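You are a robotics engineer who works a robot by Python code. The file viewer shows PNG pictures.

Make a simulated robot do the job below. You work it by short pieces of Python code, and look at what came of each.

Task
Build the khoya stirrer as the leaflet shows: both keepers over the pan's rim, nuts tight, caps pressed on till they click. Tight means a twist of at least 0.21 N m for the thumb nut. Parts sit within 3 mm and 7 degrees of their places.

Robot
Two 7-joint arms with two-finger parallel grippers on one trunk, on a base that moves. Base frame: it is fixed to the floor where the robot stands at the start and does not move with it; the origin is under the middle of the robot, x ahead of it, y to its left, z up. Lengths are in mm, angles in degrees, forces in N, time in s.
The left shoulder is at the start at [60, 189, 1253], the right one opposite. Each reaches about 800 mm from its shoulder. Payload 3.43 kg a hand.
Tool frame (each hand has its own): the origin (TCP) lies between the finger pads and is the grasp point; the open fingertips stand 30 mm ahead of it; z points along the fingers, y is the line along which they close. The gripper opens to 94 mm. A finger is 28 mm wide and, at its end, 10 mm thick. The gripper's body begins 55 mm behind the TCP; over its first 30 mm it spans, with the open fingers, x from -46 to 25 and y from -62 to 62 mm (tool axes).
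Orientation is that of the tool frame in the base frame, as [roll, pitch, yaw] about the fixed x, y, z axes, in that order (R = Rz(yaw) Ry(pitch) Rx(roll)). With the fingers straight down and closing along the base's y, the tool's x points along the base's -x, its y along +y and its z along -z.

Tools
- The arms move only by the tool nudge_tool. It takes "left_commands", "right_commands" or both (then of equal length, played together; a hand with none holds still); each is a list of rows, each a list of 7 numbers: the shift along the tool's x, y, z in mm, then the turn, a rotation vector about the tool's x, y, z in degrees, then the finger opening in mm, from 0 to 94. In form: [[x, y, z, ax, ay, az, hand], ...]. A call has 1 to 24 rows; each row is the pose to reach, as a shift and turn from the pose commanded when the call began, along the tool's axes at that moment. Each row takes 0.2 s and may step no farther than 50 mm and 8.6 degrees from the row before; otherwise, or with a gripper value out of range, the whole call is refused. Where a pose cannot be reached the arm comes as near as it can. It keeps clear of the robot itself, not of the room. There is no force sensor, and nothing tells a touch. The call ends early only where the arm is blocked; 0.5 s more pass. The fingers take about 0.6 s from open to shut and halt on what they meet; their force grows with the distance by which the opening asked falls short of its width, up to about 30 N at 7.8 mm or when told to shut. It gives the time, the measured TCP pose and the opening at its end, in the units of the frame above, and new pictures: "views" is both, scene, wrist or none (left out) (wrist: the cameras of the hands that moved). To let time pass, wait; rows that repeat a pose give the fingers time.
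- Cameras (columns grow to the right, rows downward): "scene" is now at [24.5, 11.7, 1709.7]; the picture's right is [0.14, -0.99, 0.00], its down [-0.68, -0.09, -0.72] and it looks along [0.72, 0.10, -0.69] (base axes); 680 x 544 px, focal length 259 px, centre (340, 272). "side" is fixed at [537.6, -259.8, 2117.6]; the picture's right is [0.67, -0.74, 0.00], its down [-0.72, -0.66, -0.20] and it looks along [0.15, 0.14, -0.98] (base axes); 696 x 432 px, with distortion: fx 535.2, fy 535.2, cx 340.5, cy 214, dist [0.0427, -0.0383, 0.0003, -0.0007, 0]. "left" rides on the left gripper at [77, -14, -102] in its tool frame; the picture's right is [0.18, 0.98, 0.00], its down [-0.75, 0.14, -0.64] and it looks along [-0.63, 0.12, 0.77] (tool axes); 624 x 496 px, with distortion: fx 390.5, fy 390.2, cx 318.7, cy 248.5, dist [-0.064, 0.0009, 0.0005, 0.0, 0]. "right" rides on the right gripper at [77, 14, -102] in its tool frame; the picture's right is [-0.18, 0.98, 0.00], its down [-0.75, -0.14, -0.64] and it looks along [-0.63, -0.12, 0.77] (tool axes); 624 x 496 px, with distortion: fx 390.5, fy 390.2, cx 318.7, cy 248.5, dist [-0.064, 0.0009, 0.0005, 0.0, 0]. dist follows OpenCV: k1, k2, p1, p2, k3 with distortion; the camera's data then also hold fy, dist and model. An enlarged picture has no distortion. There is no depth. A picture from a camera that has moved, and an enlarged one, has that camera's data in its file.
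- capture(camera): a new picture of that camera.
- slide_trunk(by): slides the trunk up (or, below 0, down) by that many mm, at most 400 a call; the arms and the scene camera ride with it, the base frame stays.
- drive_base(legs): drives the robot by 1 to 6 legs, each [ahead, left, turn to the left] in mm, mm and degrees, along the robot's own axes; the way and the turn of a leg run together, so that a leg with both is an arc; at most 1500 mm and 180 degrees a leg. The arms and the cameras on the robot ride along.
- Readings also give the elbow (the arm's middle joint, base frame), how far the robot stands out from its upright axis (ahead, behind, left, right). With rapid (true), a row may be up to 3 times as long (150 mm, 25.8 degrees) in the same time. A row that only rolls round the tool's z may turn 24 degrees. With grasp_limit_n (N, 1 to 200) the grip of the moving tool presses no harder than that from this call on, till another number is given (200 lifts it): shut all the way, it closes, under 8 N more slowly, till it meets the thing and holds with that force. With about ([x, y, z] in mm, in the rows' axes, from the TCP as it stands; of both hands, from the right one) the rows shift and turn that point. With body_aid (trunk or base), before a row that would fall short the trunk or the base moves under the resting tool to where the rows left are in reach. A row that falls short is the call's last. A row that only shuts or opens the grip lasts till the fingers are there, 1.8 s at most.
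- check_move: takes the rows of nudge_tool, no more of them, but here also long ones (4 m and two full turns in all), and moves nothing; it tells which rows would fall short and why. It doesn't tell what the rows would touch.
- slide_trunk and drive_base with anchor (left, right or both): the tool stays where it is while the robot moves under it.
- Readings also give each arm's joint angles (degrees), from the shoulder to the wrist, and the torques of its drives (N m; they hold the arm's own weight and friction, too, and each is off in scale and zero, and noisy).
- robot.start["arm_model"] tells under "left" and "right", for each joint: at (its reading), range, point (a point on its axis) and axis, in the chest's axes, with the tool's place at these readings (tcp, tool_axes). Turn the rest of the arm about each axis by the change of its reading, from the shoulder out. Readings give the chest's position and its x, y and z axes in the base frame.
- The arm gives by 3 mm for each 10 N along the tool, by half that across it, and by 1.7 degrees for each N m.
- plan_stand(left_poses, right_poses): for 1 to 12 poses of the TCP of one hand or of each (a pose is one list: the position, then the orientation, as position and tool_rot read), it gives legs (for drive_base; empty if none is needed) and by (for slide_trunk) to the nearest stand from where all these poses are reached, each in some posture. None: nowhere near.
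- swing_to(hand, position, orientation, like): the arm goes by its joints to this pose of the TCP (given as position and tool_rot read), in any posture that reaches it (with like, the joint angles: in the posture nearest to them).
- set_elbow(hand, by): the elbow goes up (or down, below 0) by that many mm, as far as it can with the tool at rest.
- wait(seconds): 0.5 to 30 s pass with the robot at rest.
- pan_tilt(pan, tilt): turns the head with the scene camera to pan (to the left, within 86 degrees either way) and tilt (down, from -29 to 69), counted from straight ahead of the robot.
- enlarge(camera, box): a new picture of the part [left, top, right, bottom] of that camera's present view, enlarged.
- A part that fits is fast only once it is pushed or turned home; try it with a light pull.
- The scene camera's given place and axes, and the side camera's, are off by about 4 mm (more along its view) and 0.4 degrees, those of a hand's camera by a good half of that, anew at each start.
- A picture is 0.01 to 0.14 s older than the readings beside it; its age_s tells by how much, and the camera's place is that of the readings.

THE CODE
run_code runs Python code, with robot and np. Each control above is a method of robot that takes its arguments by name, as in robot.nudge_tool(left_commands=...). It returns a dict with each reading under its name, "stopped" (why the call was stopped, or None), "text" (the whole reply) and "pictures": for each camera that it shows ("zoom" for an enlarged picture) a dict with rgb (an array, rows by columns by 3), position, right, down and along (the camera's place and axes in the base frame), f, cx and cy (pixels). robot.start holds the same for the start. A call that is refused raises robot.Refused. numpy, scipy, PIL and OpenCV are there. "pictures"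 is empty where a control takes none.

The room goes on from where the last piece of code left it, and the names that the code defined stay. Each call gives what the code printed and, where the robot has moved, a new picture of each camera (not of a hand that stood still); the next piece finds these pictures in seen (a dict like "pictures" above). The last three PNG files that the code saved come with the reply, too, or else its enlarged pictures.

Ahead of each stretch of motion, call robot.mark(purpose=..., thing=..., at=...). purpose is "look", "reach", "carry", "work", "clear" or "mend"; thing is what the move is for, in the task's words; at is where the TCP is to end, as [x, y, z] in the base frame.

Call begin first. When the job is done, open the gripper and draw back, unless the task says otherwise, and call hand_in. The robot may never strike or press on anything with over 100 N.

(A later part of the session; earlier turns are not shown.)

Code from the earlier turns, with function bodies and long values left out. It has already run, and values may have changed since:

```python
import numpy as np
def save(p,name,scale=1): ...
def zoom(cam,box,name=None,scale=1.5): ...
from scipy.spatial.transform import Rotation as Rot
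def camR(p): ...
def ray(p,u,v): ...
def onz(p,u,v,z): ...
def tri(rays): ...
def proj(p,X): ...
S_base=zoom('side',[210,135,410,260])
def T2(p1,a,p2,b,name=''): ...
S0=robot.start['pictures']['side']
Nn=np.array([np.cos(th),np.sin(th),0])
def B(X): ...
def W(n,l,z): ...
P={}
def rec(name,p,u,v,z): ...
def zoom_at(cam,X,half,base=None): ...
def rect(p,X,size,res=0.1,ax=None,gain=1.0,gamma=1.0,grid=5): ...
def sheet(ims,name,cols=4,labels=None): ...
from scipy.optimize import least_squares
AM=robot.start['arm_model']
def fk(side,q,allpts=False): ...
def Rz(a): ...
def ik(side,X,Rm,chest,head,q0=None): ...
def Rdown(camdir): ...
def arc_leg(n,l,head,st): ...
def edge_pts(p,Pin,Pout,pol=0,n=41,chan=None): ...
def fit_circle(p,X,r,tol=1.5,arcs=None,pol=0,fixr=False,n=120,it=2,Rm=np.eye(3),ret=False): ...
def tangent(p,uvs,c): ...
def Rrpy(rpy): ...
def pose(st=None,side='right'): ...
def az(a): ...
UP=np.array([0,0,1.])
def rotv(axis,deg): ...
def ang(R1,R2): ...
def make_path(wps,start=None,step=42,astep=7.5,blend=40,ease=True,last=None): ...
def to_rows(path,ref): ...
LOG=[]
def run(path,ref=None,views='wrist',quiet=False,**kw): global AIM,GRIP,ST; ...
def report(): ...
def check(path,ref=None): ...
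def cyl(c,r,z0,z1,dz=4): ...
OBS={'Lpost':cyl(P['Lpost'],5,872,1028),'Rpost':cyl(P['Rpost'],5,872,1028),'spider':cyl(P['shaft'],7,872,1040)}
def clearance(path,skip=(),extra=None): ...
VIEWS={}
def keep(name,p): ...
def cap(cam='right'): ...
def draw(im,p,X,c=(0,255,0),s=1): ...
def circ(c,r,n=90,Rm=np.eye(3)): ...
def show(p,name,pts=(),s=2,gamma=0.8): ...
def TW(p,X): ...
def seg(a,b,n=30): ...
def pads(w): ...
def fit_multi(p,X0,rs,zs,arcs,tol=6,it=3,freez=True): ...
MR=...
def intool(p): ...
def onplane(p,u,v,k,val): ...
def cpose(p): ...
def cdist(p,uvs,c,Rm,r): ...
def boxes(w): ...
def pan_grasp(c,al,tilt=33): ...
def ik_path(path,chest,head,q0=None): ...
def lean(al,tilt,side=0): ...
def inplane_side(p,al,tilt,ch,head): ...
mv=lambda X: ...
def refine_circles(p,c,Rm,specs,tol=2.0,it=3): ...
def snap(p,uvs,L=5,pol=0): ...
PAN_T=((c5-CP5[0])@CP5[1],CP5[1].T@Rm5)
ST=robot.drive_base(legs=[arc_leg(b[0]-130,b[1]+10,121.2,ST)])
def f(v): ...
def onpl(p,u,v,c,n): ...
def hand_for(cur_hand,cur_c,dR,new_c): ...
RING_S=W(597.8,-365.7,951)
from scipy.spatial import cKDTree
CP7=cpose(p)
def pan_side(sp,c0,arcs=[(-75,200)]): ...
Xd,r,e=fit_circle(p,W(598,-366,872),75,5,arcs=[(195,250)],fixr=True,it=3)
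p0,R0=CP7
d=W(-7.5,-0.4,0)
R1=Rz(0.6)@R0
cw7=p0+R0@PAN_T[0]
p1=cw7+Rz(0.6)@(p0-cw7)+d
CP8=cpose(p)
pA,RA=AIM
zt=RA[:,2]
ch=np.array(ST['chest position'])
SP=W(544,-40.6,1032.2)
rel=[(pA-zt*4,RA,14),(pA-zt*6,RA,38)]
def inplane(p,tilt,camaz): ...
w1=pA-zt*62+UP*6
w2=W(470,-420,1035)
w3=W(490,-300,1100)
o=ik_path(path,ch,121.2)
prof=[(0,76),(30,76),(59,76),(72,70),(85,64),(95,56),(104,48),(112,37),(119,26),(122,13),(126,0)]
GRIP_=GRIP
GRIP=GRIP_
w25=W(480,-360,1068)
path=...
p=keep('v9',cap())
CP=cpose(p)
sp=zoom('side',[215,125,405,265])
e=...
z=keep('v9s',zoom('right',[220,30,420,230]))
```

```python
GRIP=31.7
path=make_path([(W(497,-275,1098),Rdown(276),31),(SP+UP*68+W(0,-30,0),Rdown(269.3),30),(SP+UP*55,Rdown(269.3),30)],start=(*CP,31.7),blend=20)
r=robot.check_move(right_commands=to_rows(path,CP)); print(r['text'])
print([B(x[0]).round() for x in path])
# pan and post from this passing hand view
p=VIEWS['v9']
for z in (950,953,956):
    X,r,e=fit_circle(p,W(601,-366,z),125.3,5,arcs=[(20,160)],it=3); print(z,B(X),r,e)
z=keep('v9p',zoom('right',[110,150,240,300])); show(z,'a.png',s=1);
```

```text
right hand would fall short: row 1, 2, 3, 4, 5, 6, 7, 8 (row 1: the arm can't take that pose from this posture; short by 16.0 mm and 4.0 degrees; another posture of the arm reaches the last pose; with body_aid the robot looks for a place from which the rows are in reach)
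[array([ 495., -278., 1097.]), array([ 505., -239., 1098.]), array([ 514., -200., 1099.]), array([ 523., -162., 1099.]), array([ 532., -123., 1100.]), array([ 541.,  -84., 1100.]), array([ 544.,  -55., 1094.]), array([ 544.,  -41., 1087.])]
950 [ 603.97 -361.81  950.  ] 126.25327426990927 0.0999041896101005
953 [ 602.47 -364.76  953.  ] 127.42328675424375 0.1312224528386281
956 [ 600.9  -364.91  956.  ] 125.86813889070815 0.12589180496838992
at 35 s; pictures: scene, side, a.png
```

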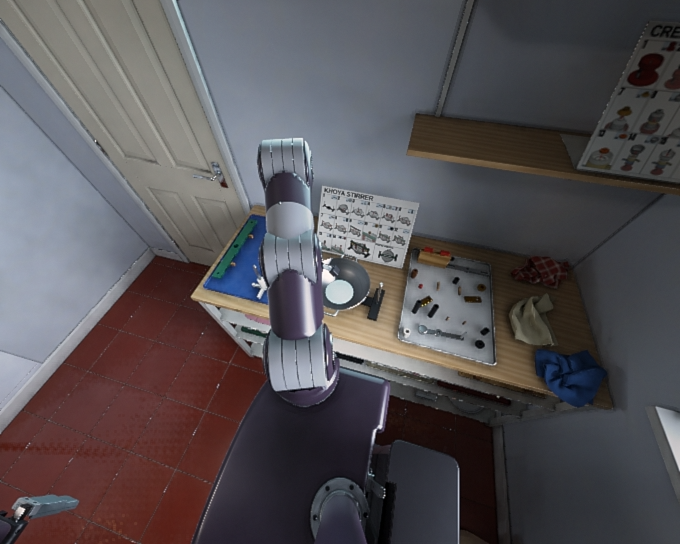

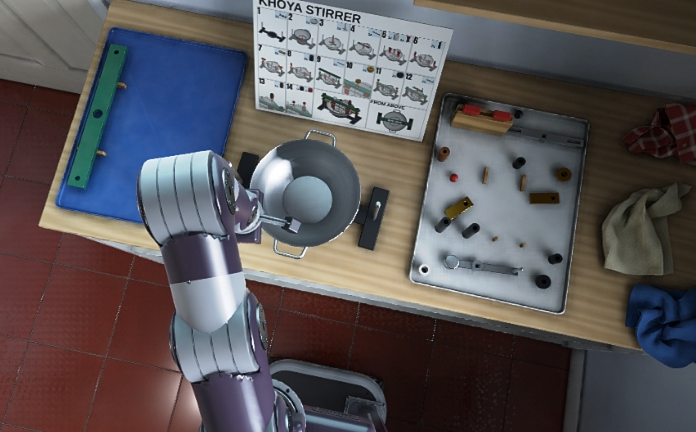

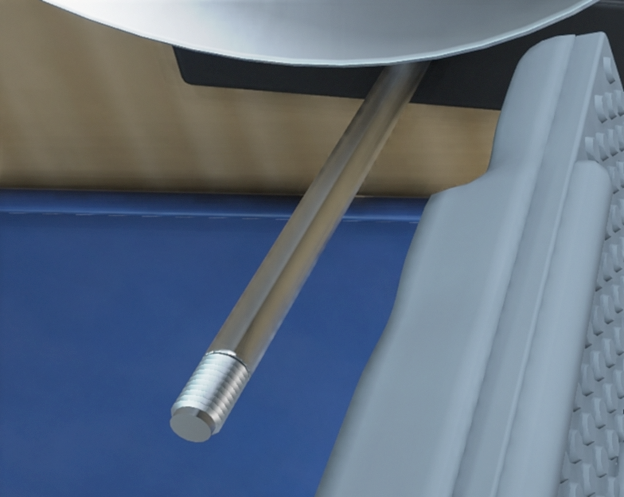

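```python
def rpy(R): return [float(v) for v in Rot.from_matrix(R).as_euler('xyz',degrees=True)]
def jpath(q0,q1,g,n=20):
    ch=np.array(ST['chest position']); Rc=Rz(ST['robot x, y, heading'][2]); out=[]
    for t in np.linspace(0,1,n):
        p,R=fk('right',np.array(q0)*(1-t)+np.array(q1)*t); out.append((ch+Rc@p,Rc@R,g))
    return out
tgt=SP+UP*60; Rt_=Rdown(269.3)
q1,e=ik('right',tgt,Rt_,np.array(ST['chest position']),121.2,np.array([46,77,-5,63,0,45,-45.])); print(q1,e)
jp=jpath(ST['right_joint angles'],q1,32); print([B(x[0]).round().tolist() for x in jp[::3]]); clearance(jp)
robot.mark(purpose='reach',thing='paddle shaft',at=[float(v) for v in SP-UP*17])
ST=robot.swing_to(hand='right',position=[float(v) for v in tgt],orientation=rpy(Rt_),like=[float(v) for v in q1]); AIM=(tgt,Rt_); print(ST['stopped']); report()
p=keep('v10',cap()); CP=cpose(p); print('cam err',B(CP[0]-AIM[0]))
z=keep('v10s',zoom('right',[200,30,420,230])); show(z,'a.png',[circ(SP,3,30),circ(np.r_[SP[:2],936.5],12)]);
```

```text
[ 45.55  74.81  -4.75  65.22  -0.08  44.76 -44.79] 2.023705646376425e-05
[[488.0, -292.0, 1094.0], [509.0, -244.0, 1087.0], [525.0, -198.0, 1083.0], [535.0, -156.0, 1081.0], [540.0, -117.0, 1082.0], [543.0, -82.0, 1085.0], [544.0, -50.0, 1090.0]]
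{'spider': (27.4, 'f2', 17)}
None
t 37.1 B [ 543.29  -41.67 1092.6 ] err [-0.71 -1.07  0.4 ] rot err(tool) [-0.1  0.2  0. ] w 31.7 
 q [45.3, 81.1, -17.7, 71.8, 0.1, 45.0, -45.0] tq [-0.16, -16.25, -10.07, -6.16, -0.1, 0.07, -0.03] chest z 1401.0
cam err [0.45 0.55 0.65]
at 37 s; pictures: scene, right, side, a.png
```

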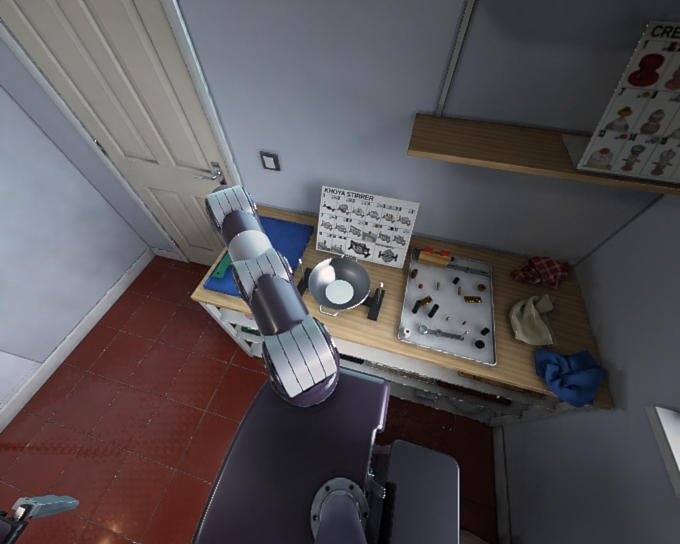

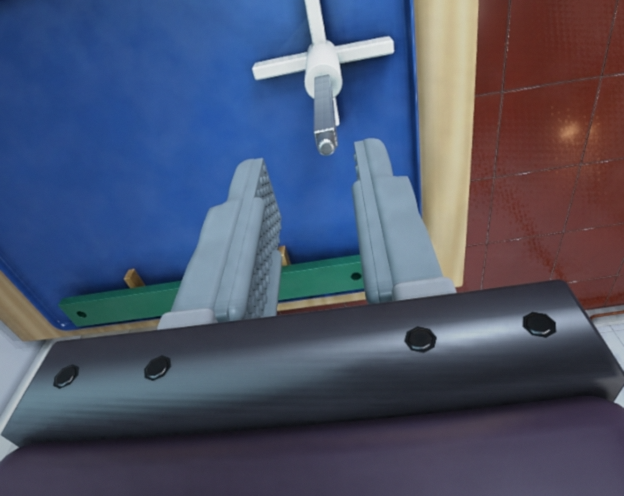

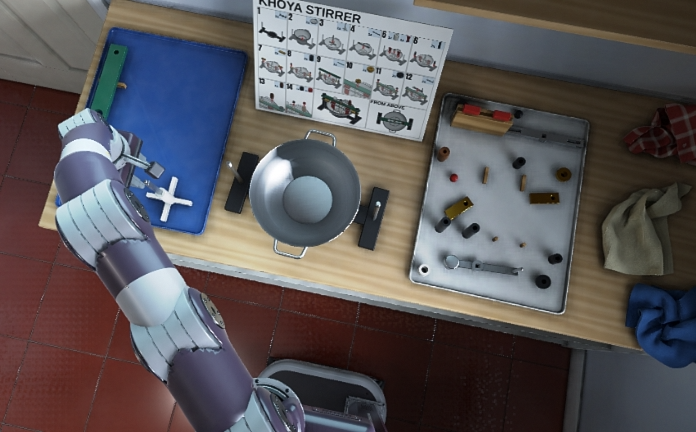

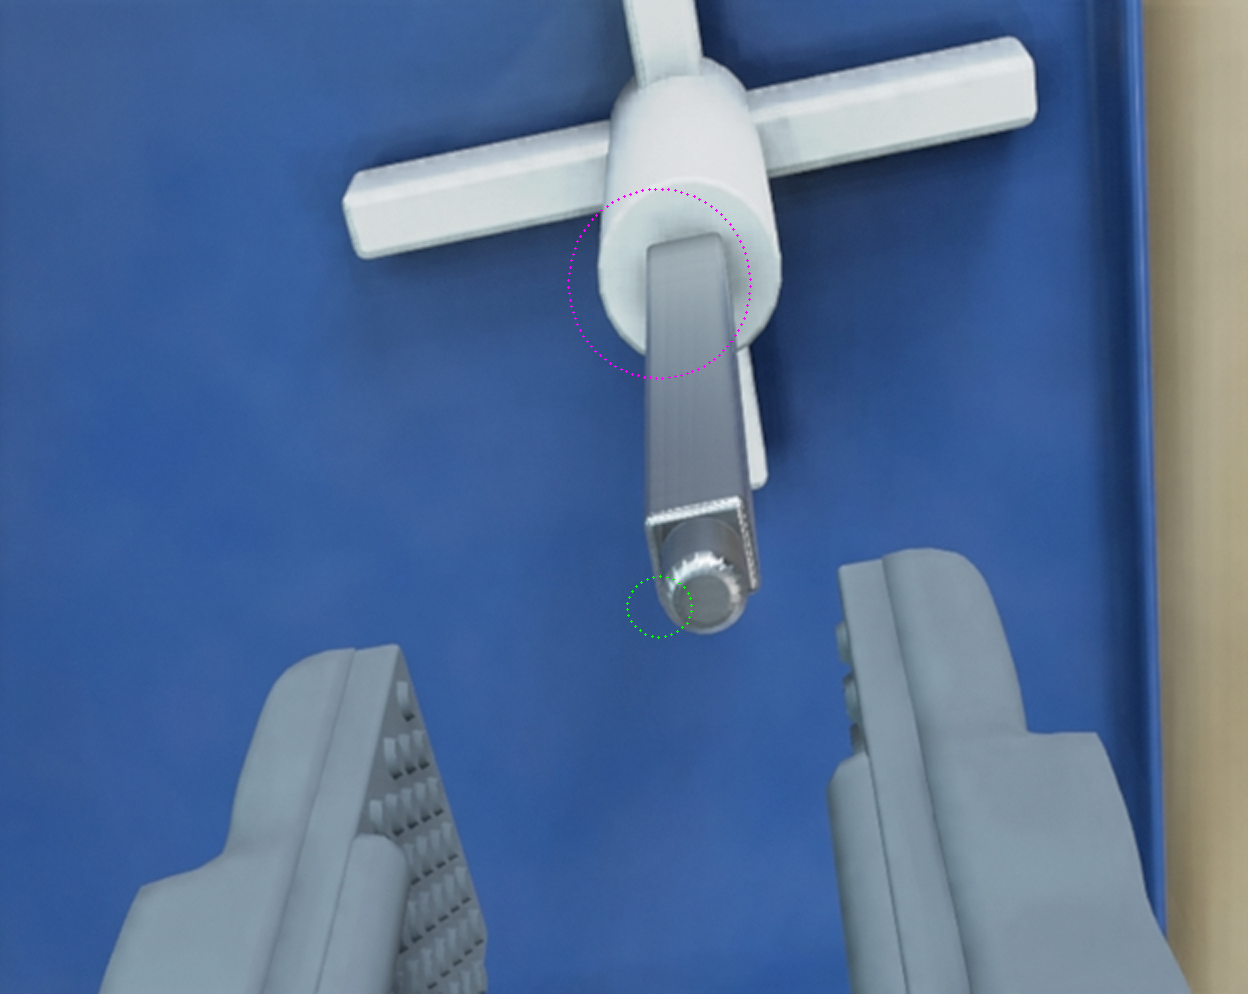

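```python
def uvc(p,X): return proj(p,X)[0]
OB=[]  # (view, point, uv, sigma_px)
def hubuv(v,u0,z=936.5):
    p=VIEWS[v]; X,r,e=fit_circle(p,onz(p,*u0,z),12,1.2,it=3); print(v,B(X),round(r,2),round(e,3)); return uvc(p,X)
for v,u0 in [('v0z',(95,352)),('v1s',(311.5,387)),('v6s',(290,178)),('v10s',(345,137))]: OB.append((v,'hub',hubuv(v,u0),0.5))
h=lambda a:(a[0]/2-.25,a[1]/2-.25)
for v,k,uv in [('v0z','e270',(185,213)),('v1s','e270',(930,140)),('v0z','e180',(680,422)),('v1s','e180',(942,668)),('v0z','e0',(126,513)),('v1s','e0',(240,277)),
               ('v6s','top',(163,765)),('v10s','top',(704,598)),('v10s','e0',(353,232)),('v10s','e180',(1035,88)),('v6s','e180',(1098,505))]: OB.append((v,k,h(uv),1.5))
for v,k,uv in [('v2','e0',(906,468)),('v2','e270',(1238,436)),('v3','e0',(893,386)),('v3','e270',(1188,347)),('v3','e180',(1168,553)),('v3','e90',(926,562))]: OB.append((v,k,h(uv),1.0))
def corr(p,m,dp=np.zeros(3)):
    q=dict(p); c,R=cpose(p); q['position']=p['position']+R@m[:3]+dp; Rc=R@Rot.from_rotvec(np.radians(m[3:6])).as_matrix()@MR; q['right'],q['down'],q['along']=Rc.T; return q
keys=sorted({o[1] for o in OB}-{'e90'}); OB=[o for o in OB if o[1] in keys]; vs=sorted({o[0] for o in OB})
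X0={'hub':W(540,-41,936.5),'top':W(540,-41,1032),'e0':W(593,-41,879),'e180':W(487,-40,879),'e270':W(540,-94,879)}
def f(v):
    m=v[:6]; Xs=v[6:6+3*len(keys)].reshape(-1,3); dp=v[6+3*len(keys):-3].reshape(-1,3); odo=v[-3:]; res=[]
    for vw,k,uv,s in OB:
        q=corr(VIEWS[vw],m,dp[vs.index(vw)]+(odo if vw in('v6s','v10s') else 0)); res+=list((uvc(q,Xs[keys.index(k)])-uv)/s)
    return np.r_[res,m[:3]/2.3,m[3:]/0.25,dp.ravel()/0.5,odo/[3,3,0.5],(Xs[keys.index('top')]-Xs[keys.index('hub')])[:2]/0.2]
s=least_squares(f,np.r_[np.zeros(6),np.ravel([X0[k] for k in keys]),np.zeros(3*len(vs)+3)],loss='soft_l1')
sd=np.sqrt(np.diag(np.linalg.inv(s.jac.T@s.jac))); print('mount',s.x[:6],sd[:6]); print({k:B(x).round(1).tolist() for k,x in zip(keys,s.x[6:6+3*len(keys)].reshape(-1,3))})
print({k:B(x).round(1).tolist() for k,x in zip(vs,s.x[6+3*len(keys):-3].reshape(-1,3))},'odo',B(s.x[-3:]),s.cost)
print(np.round(s.fun[:2*len(OB)],1))
```

```text
v0z [539.84 -41.36 936.5 ] 12.3 0.017
v1s [539.96 -39.84 936.5 ] 12.19 0.04
v6s [544.15 -40.59 936.5 ] 12.05 0.031
v10s [539.78 -41.32 936.5 ] 12.08 0.019
mount [-3.44 -1.52 -1.07  0.06 -0.31 -0.06] [2.42 1.22 2.32 0.12 0.2  0.13]
{'e0': [592.5, -37.5, 884.3], 'e180': [486.6, -36.3, 883.4], 'e270': [539.2, -89.6, 882.5], 'hub': [539.7, -37.2, 940.4], 'top': [539.7, -37.2, 1035.1]}
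{'v0z': [0.0, 0.0, 0.1], 'v10s': [0.1, 0.0, -0.2], 'v1s': [0.2, -0.1, -0.3], 'v2': [0.6, 0.0, -0.1], 'v3': [-2.4, 0.9, 0.3], 'v6s': [-0.2, -0.0, 0.2]} odo [-1.78 -0.02 -0.01] 14.591901521349138
[ 0.1  0.2  0.2 -0.1 -0.2 -0.3  0.3  0.2 -0.2 -0.7 -0.1  0.5 -0.3 -0.5 -0.7 -0.   0.2  0.9 -0.1 -0.8  0.1  0.5 -0.5 -0.5  0.3 -0.8 -0.8  0.6  0.7  0.6 -2.6
 -0.2  0.2 -0.3  1.   1.8 -0.3  0.2  1.2 -0.1]
at 37 s; pictures: none, as the robot has not moved
```

```python
def go(path,ref=None,name=None,chk=True,**kw):
    global CP,PIC
    ref=CP if ref is None else ref
    if chk:
        idx=np.unique(np.linspace(0,len(path)-1,min(24,len(path))).round().astype(int))
        t=robot.check_move(right_commands=to_rows([path[i] for i in idx],ref))['text']
        if 'every row is in reach' not in t: raise RuntimeError(t)
    run(path,ref=ref,views='none',quiet=True,**kw)
    PIC=keep(name or f'w{len(VIEWS)}',cap()); CP=cpose(PIC)
    print('t',ST['time'],'at',B(CP[0]),'cam err',B(CP[0]-AIM[0]),np.degrees(Rot.from_matrix(AIM[1].T@CP[1]).as_rotvec()),'tcp err',B(pose()[0]-AIM[0]),'w',ST['right_grip_width'],'\n q',ST['right_joint angles'],'tq',ST['right_joint torques'])
def mark(purpose,thing,at): robot.mark(purpose=purpose,thing=thing,at=[float(v) for v in at])
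def bazi(d): d=B(d); return float(np.degrees(np.arctan2(d[1],d[0])))
z=VIEWS['v10s']; SP=onz(z,*h((704,598)),1032); yaw=bazi(onz(z,*h((353,232)),879)-onz(z,*h((1035,88)),879)); print(B(SP),yaw)
GX=1.2
Rg=Rdown(270+yaw); G=SP-UP*20-Rg[:,0]*GX
PANC=W(601.5,-364.5,955); Rp=Rdown(270-4.4)
dn=make_path([(G+UP*45,Rg,28),(G,Rg,22)],start=(*CP,31.7),step=30,blend=10)
mark('reach','paddle shaft',G); go(dn+[(G,Rg,0)],name='v11')
z=zoom('right',[200,30,420,280]); show(z,'a.png',s=1);
```

```text
[ 539.78  -40.56 1032.  ] -0.3139983171475259
t 38.8 at [ 542.76  -40.46 1009.86] cam err [ 2.97 -1.1  -2.14] [ 0.06 -0.18 -0.22] tcp err [ 2.43 -0.61 -2.1 ] w 9.7 
 q [45.1, 92.2, -15.0, 61.4, 0.1, 41.1, -45.3] tq [-0.09, -15.96, -9.46, -5.48, 0.07, 0.05, -0.09]
at 39 s; pictures: scene, right, side, a.png
```

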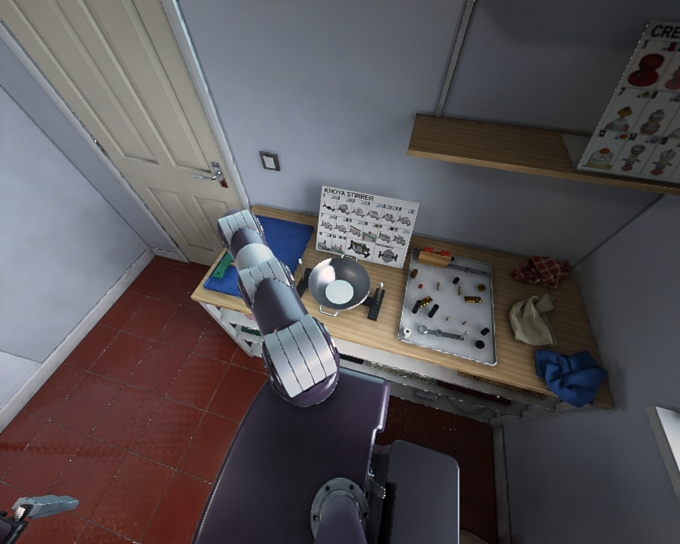

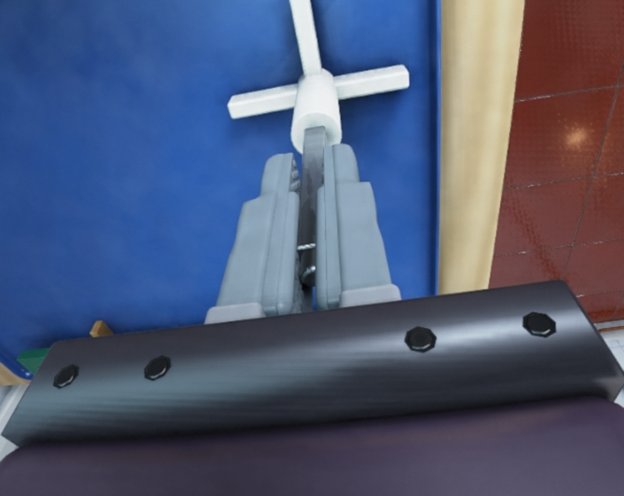

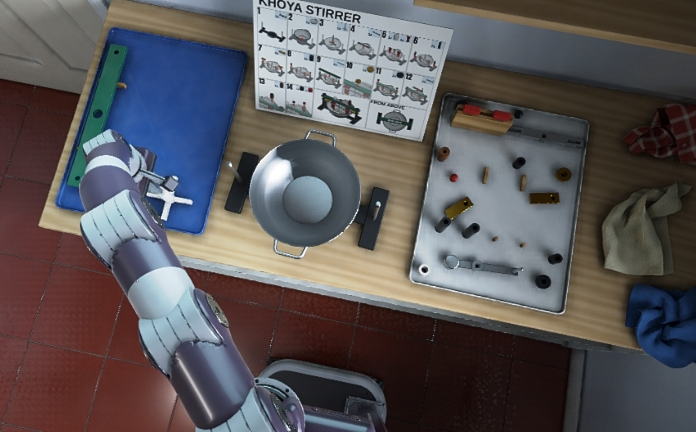

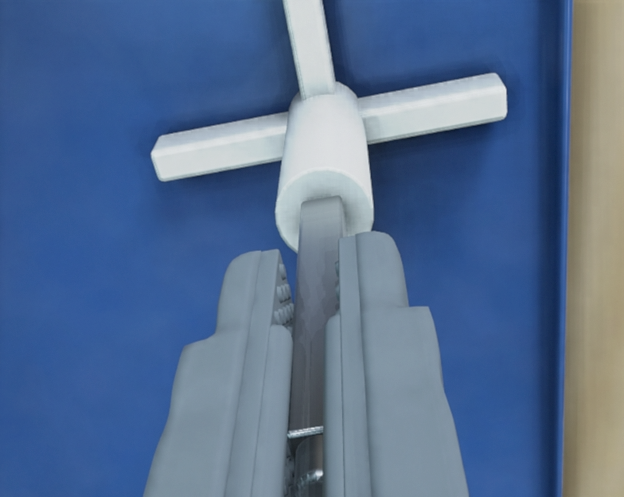

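```python
def line_off(p,A,Bq,nrm,tol=4,n=60,pol=0):
    t=np.linspace(0,1,n)[:,None]; C=A+t*(Bq-A); tt,s=edge_pts(p,C-nrm*tol,C+nrm*tol,pol,n=81); o=(2*tt-1)*tol; ok=s>0.3*np.median(s[s>0])
    k=np.polyfit(t[ok,0]-.5,o[ok],1); r=np.abs(np.polyval(k,t[:,0]-.5)-o); ok&=r<3*np.median(r[ok])+0.02; k=np.polyfit(t[ok,0]-.5,o[ok],1)
    return k[1],k[0],float(np.median(r[ok]))
for v in ('v10','v11'):
    p=VIEWS[v]; print(v,B(cpose(p)[0]),'bench edge',line_off(p,W(408,-60,862),W(408,60,862),Nn,8),'tray',line_off(p,W(450,-60,875),W(450,60,875),Nn,8,pol=-1))
for L in LOG[-4:]: print(L['time'],L['chest position'],L['chest axes'][2],L['robot x, y, heading'],L['right_joint angles'],B(L['right_position']))
def fkw(L):
    p,R=fk('right',L['right_joint angles']); Rc=np.array(L['chest axes']).T; return np.array(L['chest position'])+Rc@p
for L in LOG: print(B(fkw(L)-np.array(L['right_position'])))
```

```text
v10 [ 544.45  -40.05 1092.85] bench edge (np.float64(1.1216636902087702), np.float64(-2.2860741013260495), 2.916129518385564) tray (np.float64(4.047439430204352), np.float64(-9.263027153731604), 3.121464697012108)
v11 [ 542.76  -40.46 1009.86] bench edge (np.float64(-0.6387102188157564), np.float64(7.047124415077097), 3.4470593628966872) tray (np.float64(-1.8410800212707883), np.float64(-8.506050994764928), 4.732840041511775)
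30.8 [222.4, -416.5, 1401.0] [0.0003, -0.0003, 1.0] [221.3, -414.7, 121.2] [110.7, 74.1, 34.5, 88.9, -40.4, -51.4, -105.8] [ 500.74 -430.45  935.1 ]
32.3 [223.5, -413.3, 1400.9] [0.0005, 0.0018, 1.0] [221.4, -414.6, 121.2] [107.6, 56.7, 37.9, 108.2, -25.5, -51.5, -113.8] [ 470.5 -438.1 1003.7]
34.5 [223.8, -413.7, 1401.0] [0.0007, 0.0015, 1.0] [221.4, -414.6, 121.2] [69.3, 56.2, -6.5, 126.8, 33.6, -1.2, -111.8] [ 488.25 -293.94 1093.  ]
38.8 [223.4, -413.1, 1401.3] [0.0004, 0.0022, 1.0] [221.4, -414.6, 121.2] [45.1, 92.2, -15.0, 61.4, 0.1, 41.1, -45.3] [ 542.22  -39.97 1009.9 ]
[ 0.07 -1.59  0.13]
[ 0.32 -1.89  1.48]
[ 0.53 -0.17  2.26]
[-0.74 -1.09  1.44]
[ 0.88 -1.17 -0.27]
[1.95 0.32 0.36]
[ 0.68 -1.2  -0.77]
[ 1.5  -0.15  0.19]
[-0.17 -1.12 -0.02]
[-1.25 -1.52  1.04]
at 39 s; pictures: none, as the robot has not moved
```

```python
ims=[rect(VIEWS[v],W(440,-20,866),(260,130),0.25,grid=10) for v in ('v10','v11')]
sheet(ims,'a.png',1)
for v in ('v10','v11'):
    p=VIEWS[v]; print(v,B(cpose(p)[0]),'bench edge',line_off(p,W(400,-60,862),W(400,40,862),Nn,12,pol=1),'tray',line_off(p,W(452,-60,875),W(452,40,875),Nn,14,pol=-1))
```

```text
v10 [ 544.45  -40.05 1092.85] bench edge (np.float64(-6.539107957243314), np.float64(2.364958036915517), 1.3162610878089693) tray (np.float64(12.2171639459491), np.float64(-0.03639888617413258), 0.20386938380442654)
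v11 [ 542.76  -40.46 1009.86] bench edge (np.float64(-1.227567056988504), np.float64(9.768670372334656), 4.611925257604134) tray (np.float64(12.480631765772253), np.float64(0.3989771335433874), 0.4981755029098096)
at 39 s; pictures: a.png
```

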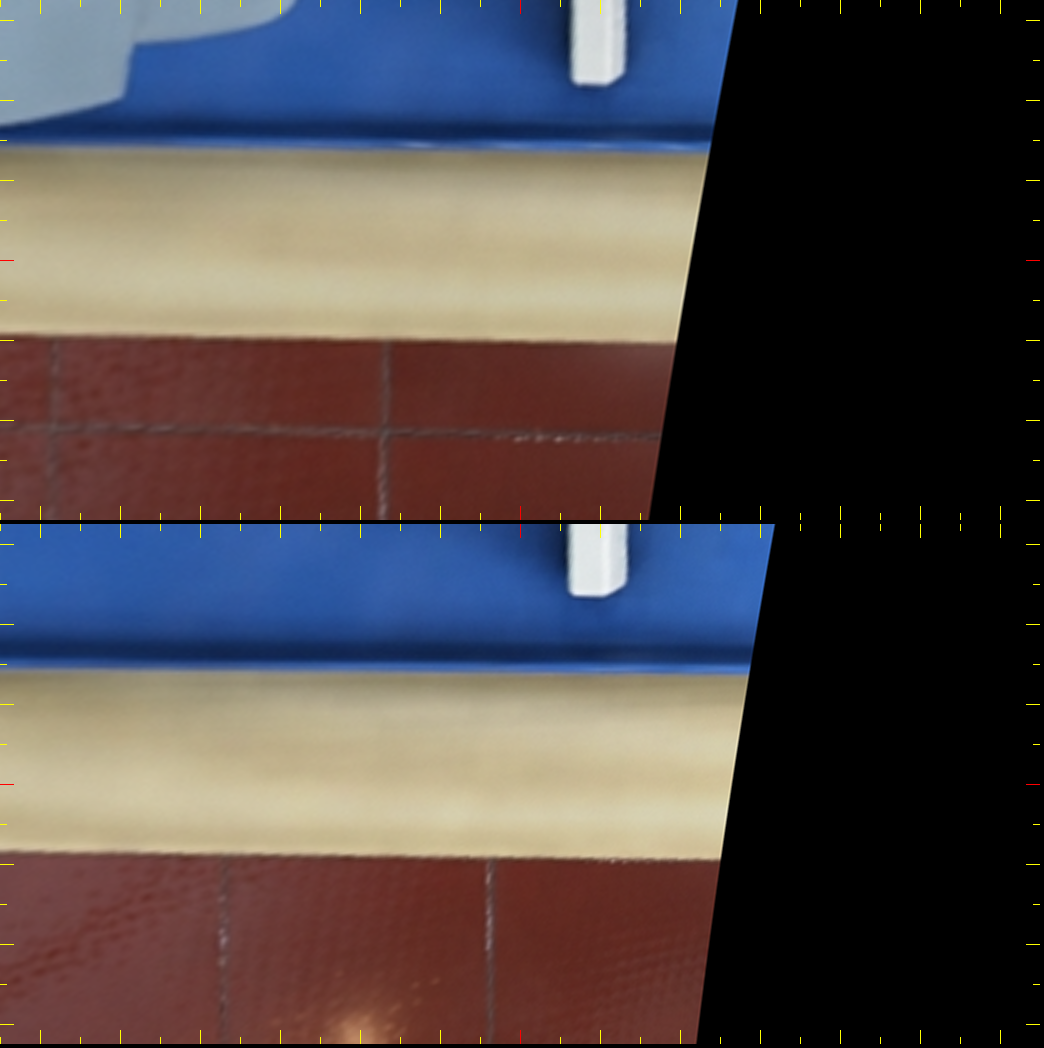

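```python
p0,R0=CP; zg=p0[2]
Hh=np.r_[PANC[:2],zg+10+15]-Rp[:,0]*GX
path=make_path([(p0+UP*70,R0,0),(W(528,-120,zg+108),R0,0),(W(528,-240,zg+108),Rp,0),(np.r_[Hh[:2],zg+108],Rp,0),(Hh,Rp,0)],start=(p0,R0,0),step=40,blend=30)
Pt=np.array([[x,y,zg-870-dz] for x,y in [(a,0) for a in range(-55,56,5)]+[(0,a) for a in range(-55,56,5)] for dz in (0,12)])
dense=make_path([(p0+UP*70,R0,0),(W(528,-120,zg+108),R0,0),(W(528,-240,zg+108),Rp,0),(np.r_[Hh[:2],zg+108],Rp,0),(Hh+UP*20,Rp,0)],start=(p0,R0,0),step=8,blend=30)
del OBS['spider']
for k in OBS:
    t=cKDTree(OBS[k]); print(k,round(min(t.query(p_+Pt@R.T)[0].min() for p_,R,g in dense),1),end='; ')
clearance(path)
mark('carry','paddle shaft',Hh-UP*15); go(path,name='v12')
z=keep('v12z',zoom('right',[170,0,470,240])); show(z,'a.png',[circ(np.r_[PANC[:2],880],58.7,120)]);
```

```text
Lpost 26.9; Rpost 103.4; leaflet 148.1; shelf 462.4; pan 25.0; {}
t 42.6 at [ 597.95 -364.5  1037.32] cam err [-3.64 -1.2   2.47] [-0.03 -0.1   0.07] tcp err [-5.16 -2.    0.44] w 9.7 
 q [83.4, 69.8, -2.8, 93.5, 0.1, 19.3, -79.3] tq [-0.04, -14.79, -8.76, -3.89, -0.06, -0.05, -0.03]
at 43 s; pictures: scene, right, side, a.png
```

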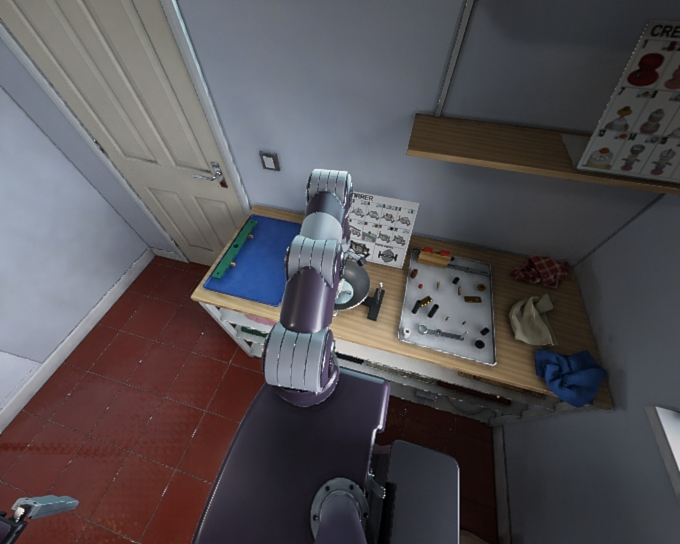

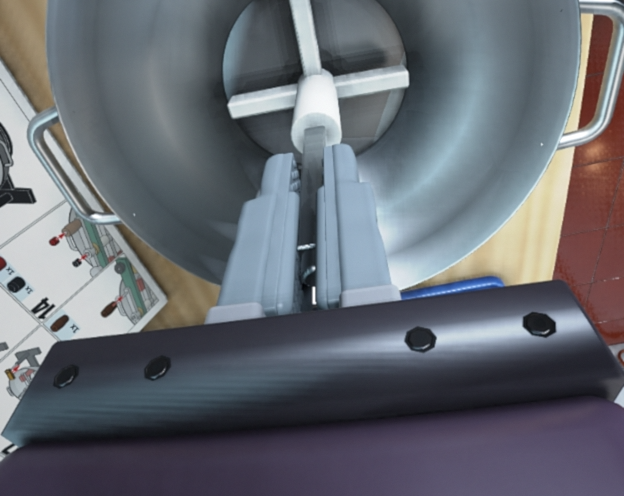

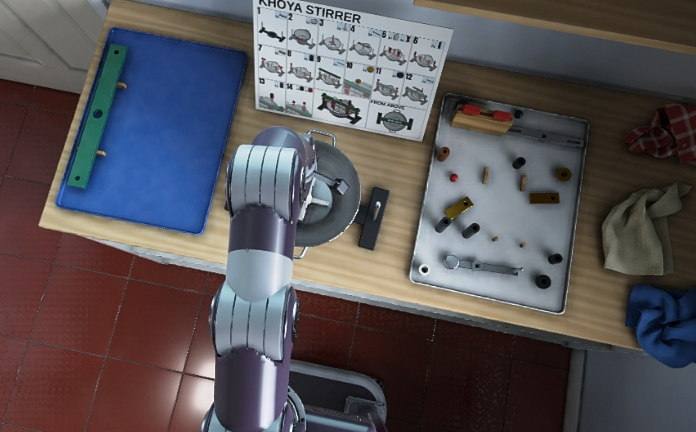

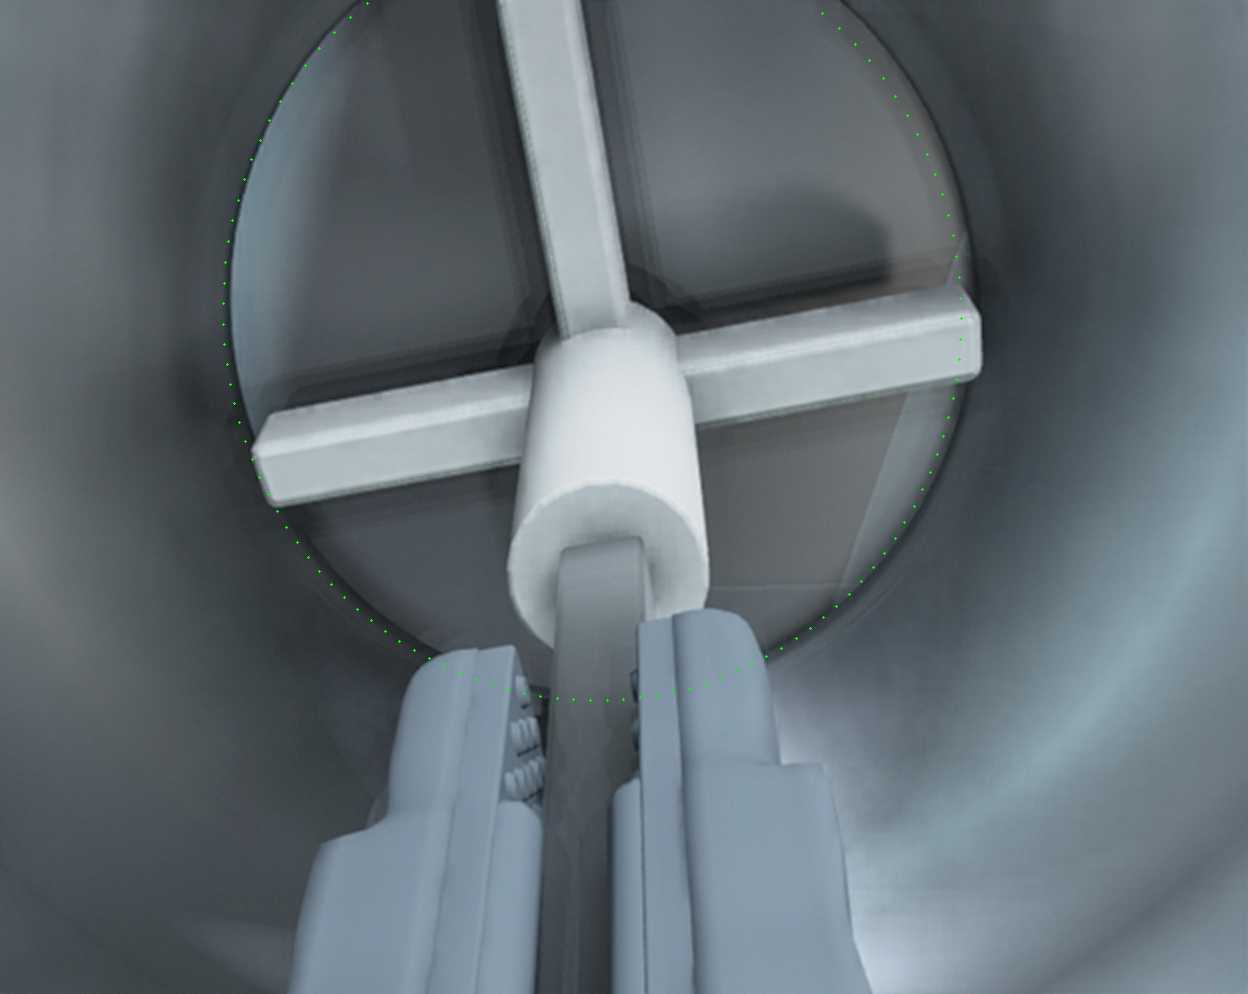

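```python
z=VIEWS['v12z']; p=VIEWS['v12']
for zz in (952,955,958):
    X,r,e=fit_circle(p,W(600,-365,zz),125.3,4,arcs=[(-60,55),(115,235)],it=3); print('rim',B(X),round(r,2),round(e,2))
for zz in (876,879,882):
    X,r,e=fit_circle(z,W(600,-365,zz),58.5,2.5,arcs=[(-50,-15),(15,60),(115,160),(195,235)],it=3,pol=-1); print('floor',B(X),round(r,2),round(e,2))
dz=CP[0][2]-1009.86
a,b=onz(z,*h((262,478)),879+dz),onz(z,*h((980,347)),879+dz); print('cross',B((a+b)/2),np.linalg.norm(a-b),bazi(a-b))
X,r,e=fit_circle(z,onz(z,304,285,936.5+dz),12,1.2,arcs=[(150,390)],it=3); print('hub',B(X),r,e)
# reconstruct the commanded pose since the swing
def comp(cmd,ref,aim): return cmd[0]+cmd[1]@ref[1].T@(aim[0]-ref[0]), cmd[1]@ref[1].T@aim[1]
CMD=comp((tgt,Rt_),cpose(VIEWS['v10']),(G,Rg)); print('e11',B(cpose(VIEWS['v11'])[0]-CMD[0]))
CMD=comp(CMD,cpose(VIEWS['v11']),AIM); print('e12',B(CP[0]-CMD[0]),np.degrees(Rot.from_matrix(CMD[1].T@CP[1]).as_rotvec()))
for uv in [(50,44),(106,213),(541,146)]: pass
```

```text
rim [ 600.98 -364.38  952.  ] 127.43 0.14
rim [ 600.58 -365.59  955.  ] 125.39 0.13
rim [ 600.18 -366.83  958.  ] 123.34 0.13
floor [ 599.91 -364.67  876.  ] 59.63 0.04
floor [ 599.64 -365.53  879.  ] 58.95 0.04
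floor [ 599.37 -366.4   882.  ] 58.26 0.04
cross [ 597.88 -365.69  906.46] 107.19226101214728 -4.9847993476561925
hub [ 597.78 -366.49  963.96] 11.910936560476943 0.031046684982531936
e11 [ 2.95 -0.93 -1.47]
e12 [ 0.92 -1.83  1.21] [-0.3   0.01 -0.19]
at 43 s; pictures: none, as the robot has not moved
```

```python
_run=run
def run(path,ref=None,**kw):
    global CMD
    ref=pose() if ref is None else ref
    r=_run(path,ref=ref,**kw); CMD=comp(CMD,ref,AIM); return r
ERR=[]
_go=go
def go(path,ref=None,**kw):
    _go(path,ref=ref,**kw); e=B(CP[0]-CMD[0]); ERR.append((ST['time'],e,list(ST['right_joint angles']))); print(' e(cam-cmd)',e,np.degrees(Rot.from_matrix(CMD[1].T@CP[1]).as_rotvec()))
p0,R0=CP; p1=p0+W(2.7,0,0); R1=Rz(0.5)@R0
path=[(p1-UP*6,R1,0),(p1-UP*12,R1,0),(p1-UP*16,R1,0),(p1-UP*17.5,R1,0),(p1-UP*17.5,R1,0)]
mark('carry','paddle shaft',p1-UP*17.5); go(path,name='v13')
z=keep('v13z',zoom('right',[170,0,470,240])); p=PIC
X,r,e=fit_circle(p,W(600.6,-365.6,955),125.3,3,arcs=[(-60,40),(130,235)],it=3); print('rim',B(X),round(r,2),round(e,2))
X,r,e=fit_circle(z,W(600,-365.6,879.7),58.5,2.5,arcs=[(-50,-20),(15,60),(115,160),(195,235)],it=3,pol=-1); print('floor',B(X),round(r,2),round(e,2))
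X,r,e=fit_circle(z,onz(z,304,285,946.5),12,1.2,arcs=[(150,390)],it=3); print('hub',B(X),r,e); show(z,'a.png',s=1);
```

```text
t 43.8 at [ 602.25 -362.97 1025.02] cam err [1.6  1.54 5.2 ] [-0.07 -0.09  0.39] tcp err [-0.71  2.69  4.48] w 9.7 
 q [83.2, 72.6, -2.9, 90.3, 0.4, 19.9, -79.5] tq [-0.67, -11.16, -5.74, -2.01, -0.02, -0.12, 0.02]
 e(cam-cmd) [ 2.42 -0.28  6.4 ] [-0.37 -0.07  0.2 ]
rim [ 600.23 -365.44  955.  ] 125.79 0.1
floor [ 599.26 -366.    879.7 ] 58.85 0.04
hub [ 602.6  -362.59  946.5 ] 12.24722358423373 0.033052036671424645
at 44 s; pictures: scene, right, side, a.png
```

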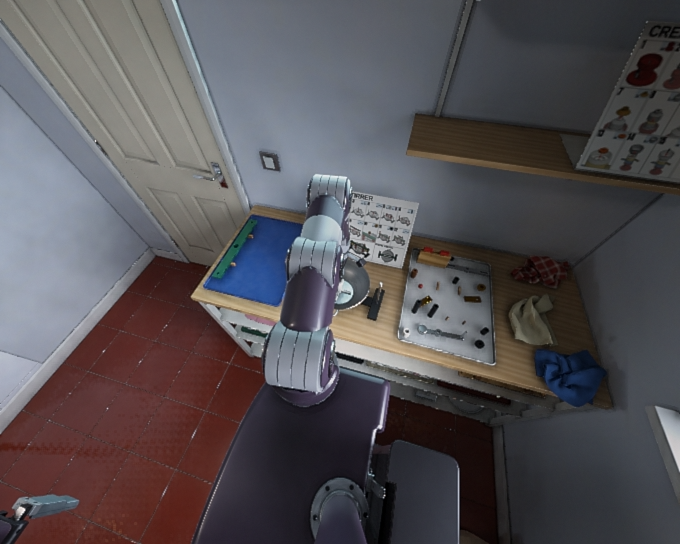

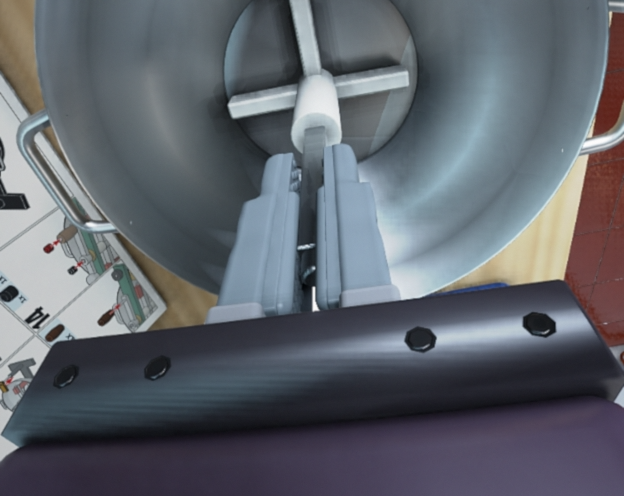

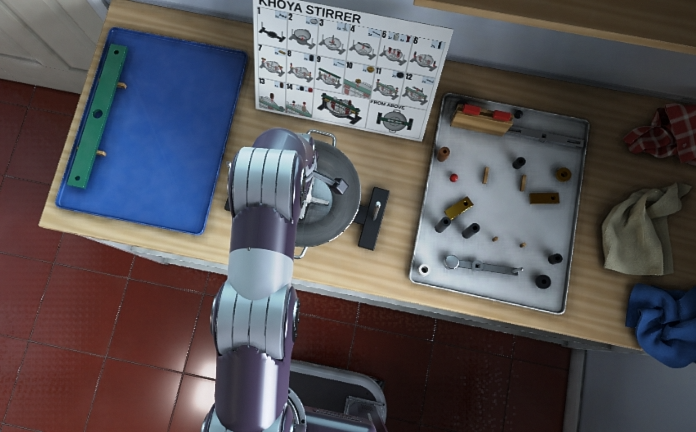

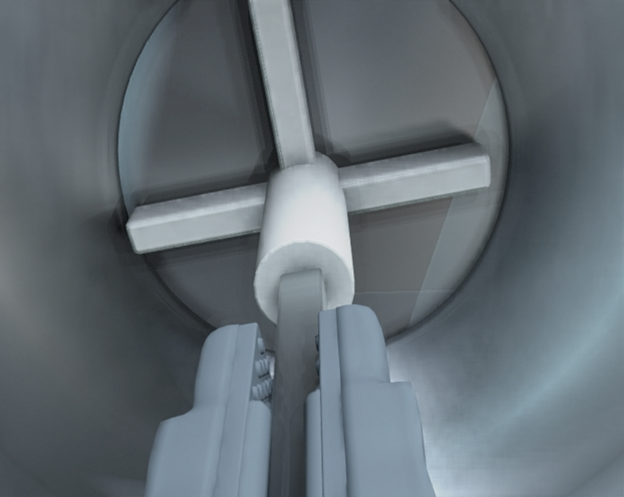

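```python
pA,RA=AIM
go([(pA+UP*3+W(-0.3,0,0),RA,0),(pA+UP*5+W(-0.5,0,0),RA,0)],ref=AIM,name='v14',chk=False)
z=keep('v14z',zoom('right',[170,0,470,240])); p=PIC
X,r,e=fit_circle(p,W(600.6,-365.6,955),125.3,3,arcs=[(-60,40),(130,235)],it=3); print('rim',B(X),round(r,2),round(e,2))
X,r,e=fit_circle(z,W(600,-365.6,879.7),58.5,2.5,arcs=[(-50,-20),(15,60),(115,160),(195,235)],it=3,pol=-1); print('floor',B(X),round(r,2),round(e,2))
dz=CP[0][2]-1009.86
X,r,e=fit_circle(z,onz(z,304,285,936.5+dz),12,1.2,arcs=[(150,390)],it=3); print('hub',B(X),r,e)
```

```text
t 44.4 at [ 602.24 -362.96 1025.1 ] cam err [2.09 1.55 0.28] [-0.05 -0.07  0.43] tcp err [-0.3   2.74 -0.42] w 9.7 
 q [83.3, 72.2, -2.8, 90.7, 0.4, 19.6, -79.5] tq [-0.41, -14.15, -7.71, -2.66, -0.13, 0.03, -0.06]
 e(cam-cmd) [ 2.94 -0.27  1.48] [-0.35 -0.06  0.24]
rim [ 600.29 -365.6   955.  ] 125.9 0.08
floor [ 599.3  -366.08  879.7 ] 58.87 0.03
hub [ 601.99 -364.79  951.74] 11.895003597159066 0.028602164731072577
at 44 s; pictures: scene, side, 132_zoom.png
```

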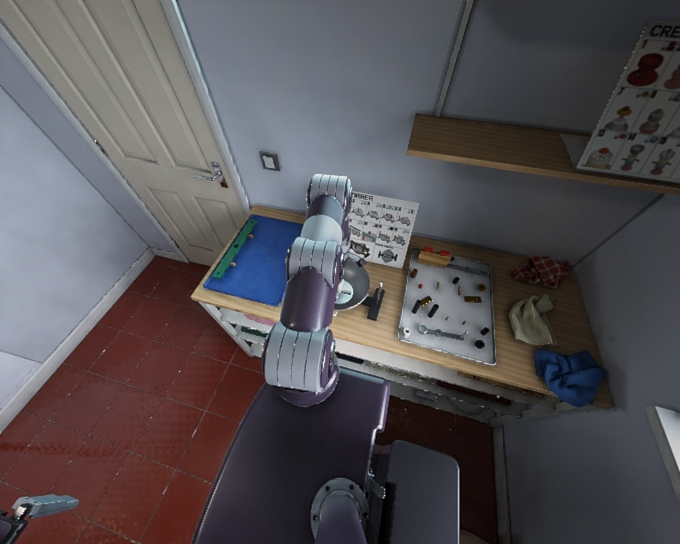

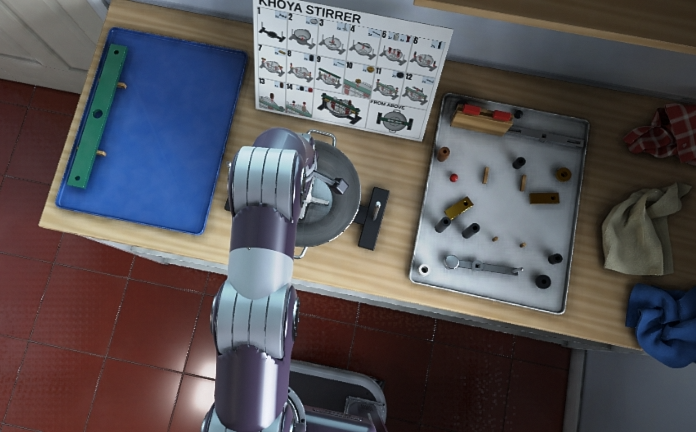

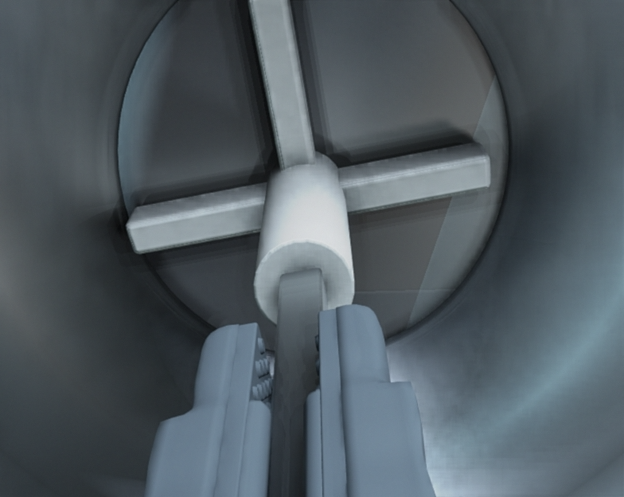

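```python
z=VIEWS['v9p']
for zz in (1026,1028,1030,1032):
    X,r,e=fit_circle(z,onz(z,191,427,zz),4,0.6,it=2); print(B(X),round(r,2),round(e,2),'centre',B(X+az(265.6)*165))
o,d=ray(z,405,66); print('lower shank dir', [B(onz(z,405,66,zz)).round(1) for zz in (875,880,885)])
sp=zoom('side',[215,125,405,265])
for zz in (950,953,956):
    X,r,e=fit_circle(sp,np.r_[W(597,-366,0)[:2],zz],124.6,2,arcs=[(-150,-20)]); print(B(X),r,e)
X,r,e=fit_circle(S_base,np.r_[P['Rpost_s'][:2],872],5,1.0,arcs=[(100,260)],fixr=True); print('R foot',B(X),e)
X,r,e=fit_circle(S_base,np.r_[P['Lpost_s'][:2],872],5,1.0,arcs=[(150,300)],fixr=True); print('L foot',B(X),e)
```

```text
[ 616.83 -196.96 1026.  ] 4.05 0.01 centre [ 604.18 -361.48 1026.  ]
[ 615.18 -199.07 1028.  ] 4.01 0.01 centre [ 602.52 -363.58 1028.  ]
[ 613.53 -201.17 1030.  ] 3.97 0.01 centre [ 600.87 -365.69 1030.  ]
[ 611.87 -203.28 1032.  ] 3.93 0.01 centre [ 599.21 -367.79 1032.  ]
lower shank dir [array([ 620.6, -193.4,  875. ]), array([ 618.4, -196.3,  880. ]), array([ 616.1, -199.1,  885. ])]
[ 597.55 -366.86  950.  ] 124.22497518696012 0.06638884703508552
[ 596.87 -367.24  953.  ] 123.89130419301456 0.07844443304523452
[ 596.2 -367.6  956. ] 123.57014833566534 0.08264691223145348
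R foot [ 585.22 -529.88  872.  ] 0.0010048547904846217
L foot [ 610.48 -201.44  872.  ] 0.0014296525143198124
at 44 s; pictures: 134_zoom.png
```

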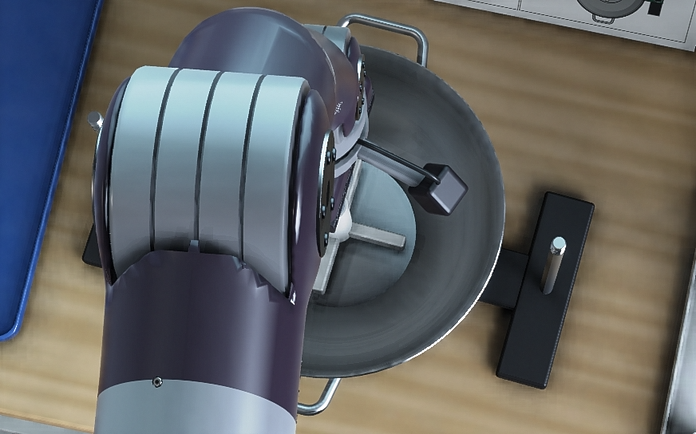

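```python
pA,RA=AIM; q_=pA+W(1,1,0)
path=[(q_,RA,30),(q_+UP*12,RA,40),(q_+UP*45,RA,44),(q_+UP*75,RA,44),(q_+UP*90,RA,44)]
mark('clear','paddle shaft',path[-1][0]); go(path,ref=AIM,name='v15')
z=keep('v15z',zoom('right',[230,0,430,200]))
X,r,e=fit_circle(z,W(602,-364.8,951.7),12,1.5,arcs=[(140,400)],it=3); print('hub',B(X),r,e); show(z,'a.png',[circ(W(602,-364.8,1047),3,30)],s=1);
sh=np.array(ST['chest position'])+Rz(121.2)@np.array(AM['right']['point'][1]); print('shoulder',B(sh))
for d,a_,dz,cam in [(110,0,-425,90),(110,0,-425,270),(200,57,-395,270),(216,-6,-370,180),(216,-6,-370,270),(150,20,-400,180),(150,20,-400,270),(170,-36,-400,270)]:
    T=sh+az(a_)*d+UP*dz
    t=robot.check_move(right_commands=to_rows([(T+UP*110,Rdown(cam if cam!=90 else 120),40),(T,Rdown(cam),40)],CP))['text']; print(d,a_,dz,cam,t[:260])
```

```text
t 45.9 at [ 602.66 -362.6  1112.59] cam err [ 1.51  0.91 -2.23] [-0.01  0.02  0.01] tcp err [-0.73  2.1  -2.52] w 43.6 
 q [83.1, 58.8, -3.7, 98.6, 0.1, 26.1, -79.5] tq [-0.23, -13.53, -8.89, -4.76, -0.02, 0.03, -0.06]
 e(cam-cmd) [ 2.83 -0.92 -1.04] [-0.31  0.03 -0.19]
hub [ 602.82 -365.19  951.7 ] 11.465619113286513 0.04962128847388847
shoulder [ 166.53 -411.2  1401.7 ]
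110 0 -425 90 every row is in reach
110 0 -425 270 every row is in reach
200 57 -395 270 every row is in reach
216 -6 -370 180 every row is in reach
216 -6 -370 270 every row is in reach
150 20 -400 180 every row is in reach
150 20 -400 270 every row is in reach
170 -36 -400 270 every row is in reach
at 46 s; pictures: scene, right, side, a.png
```

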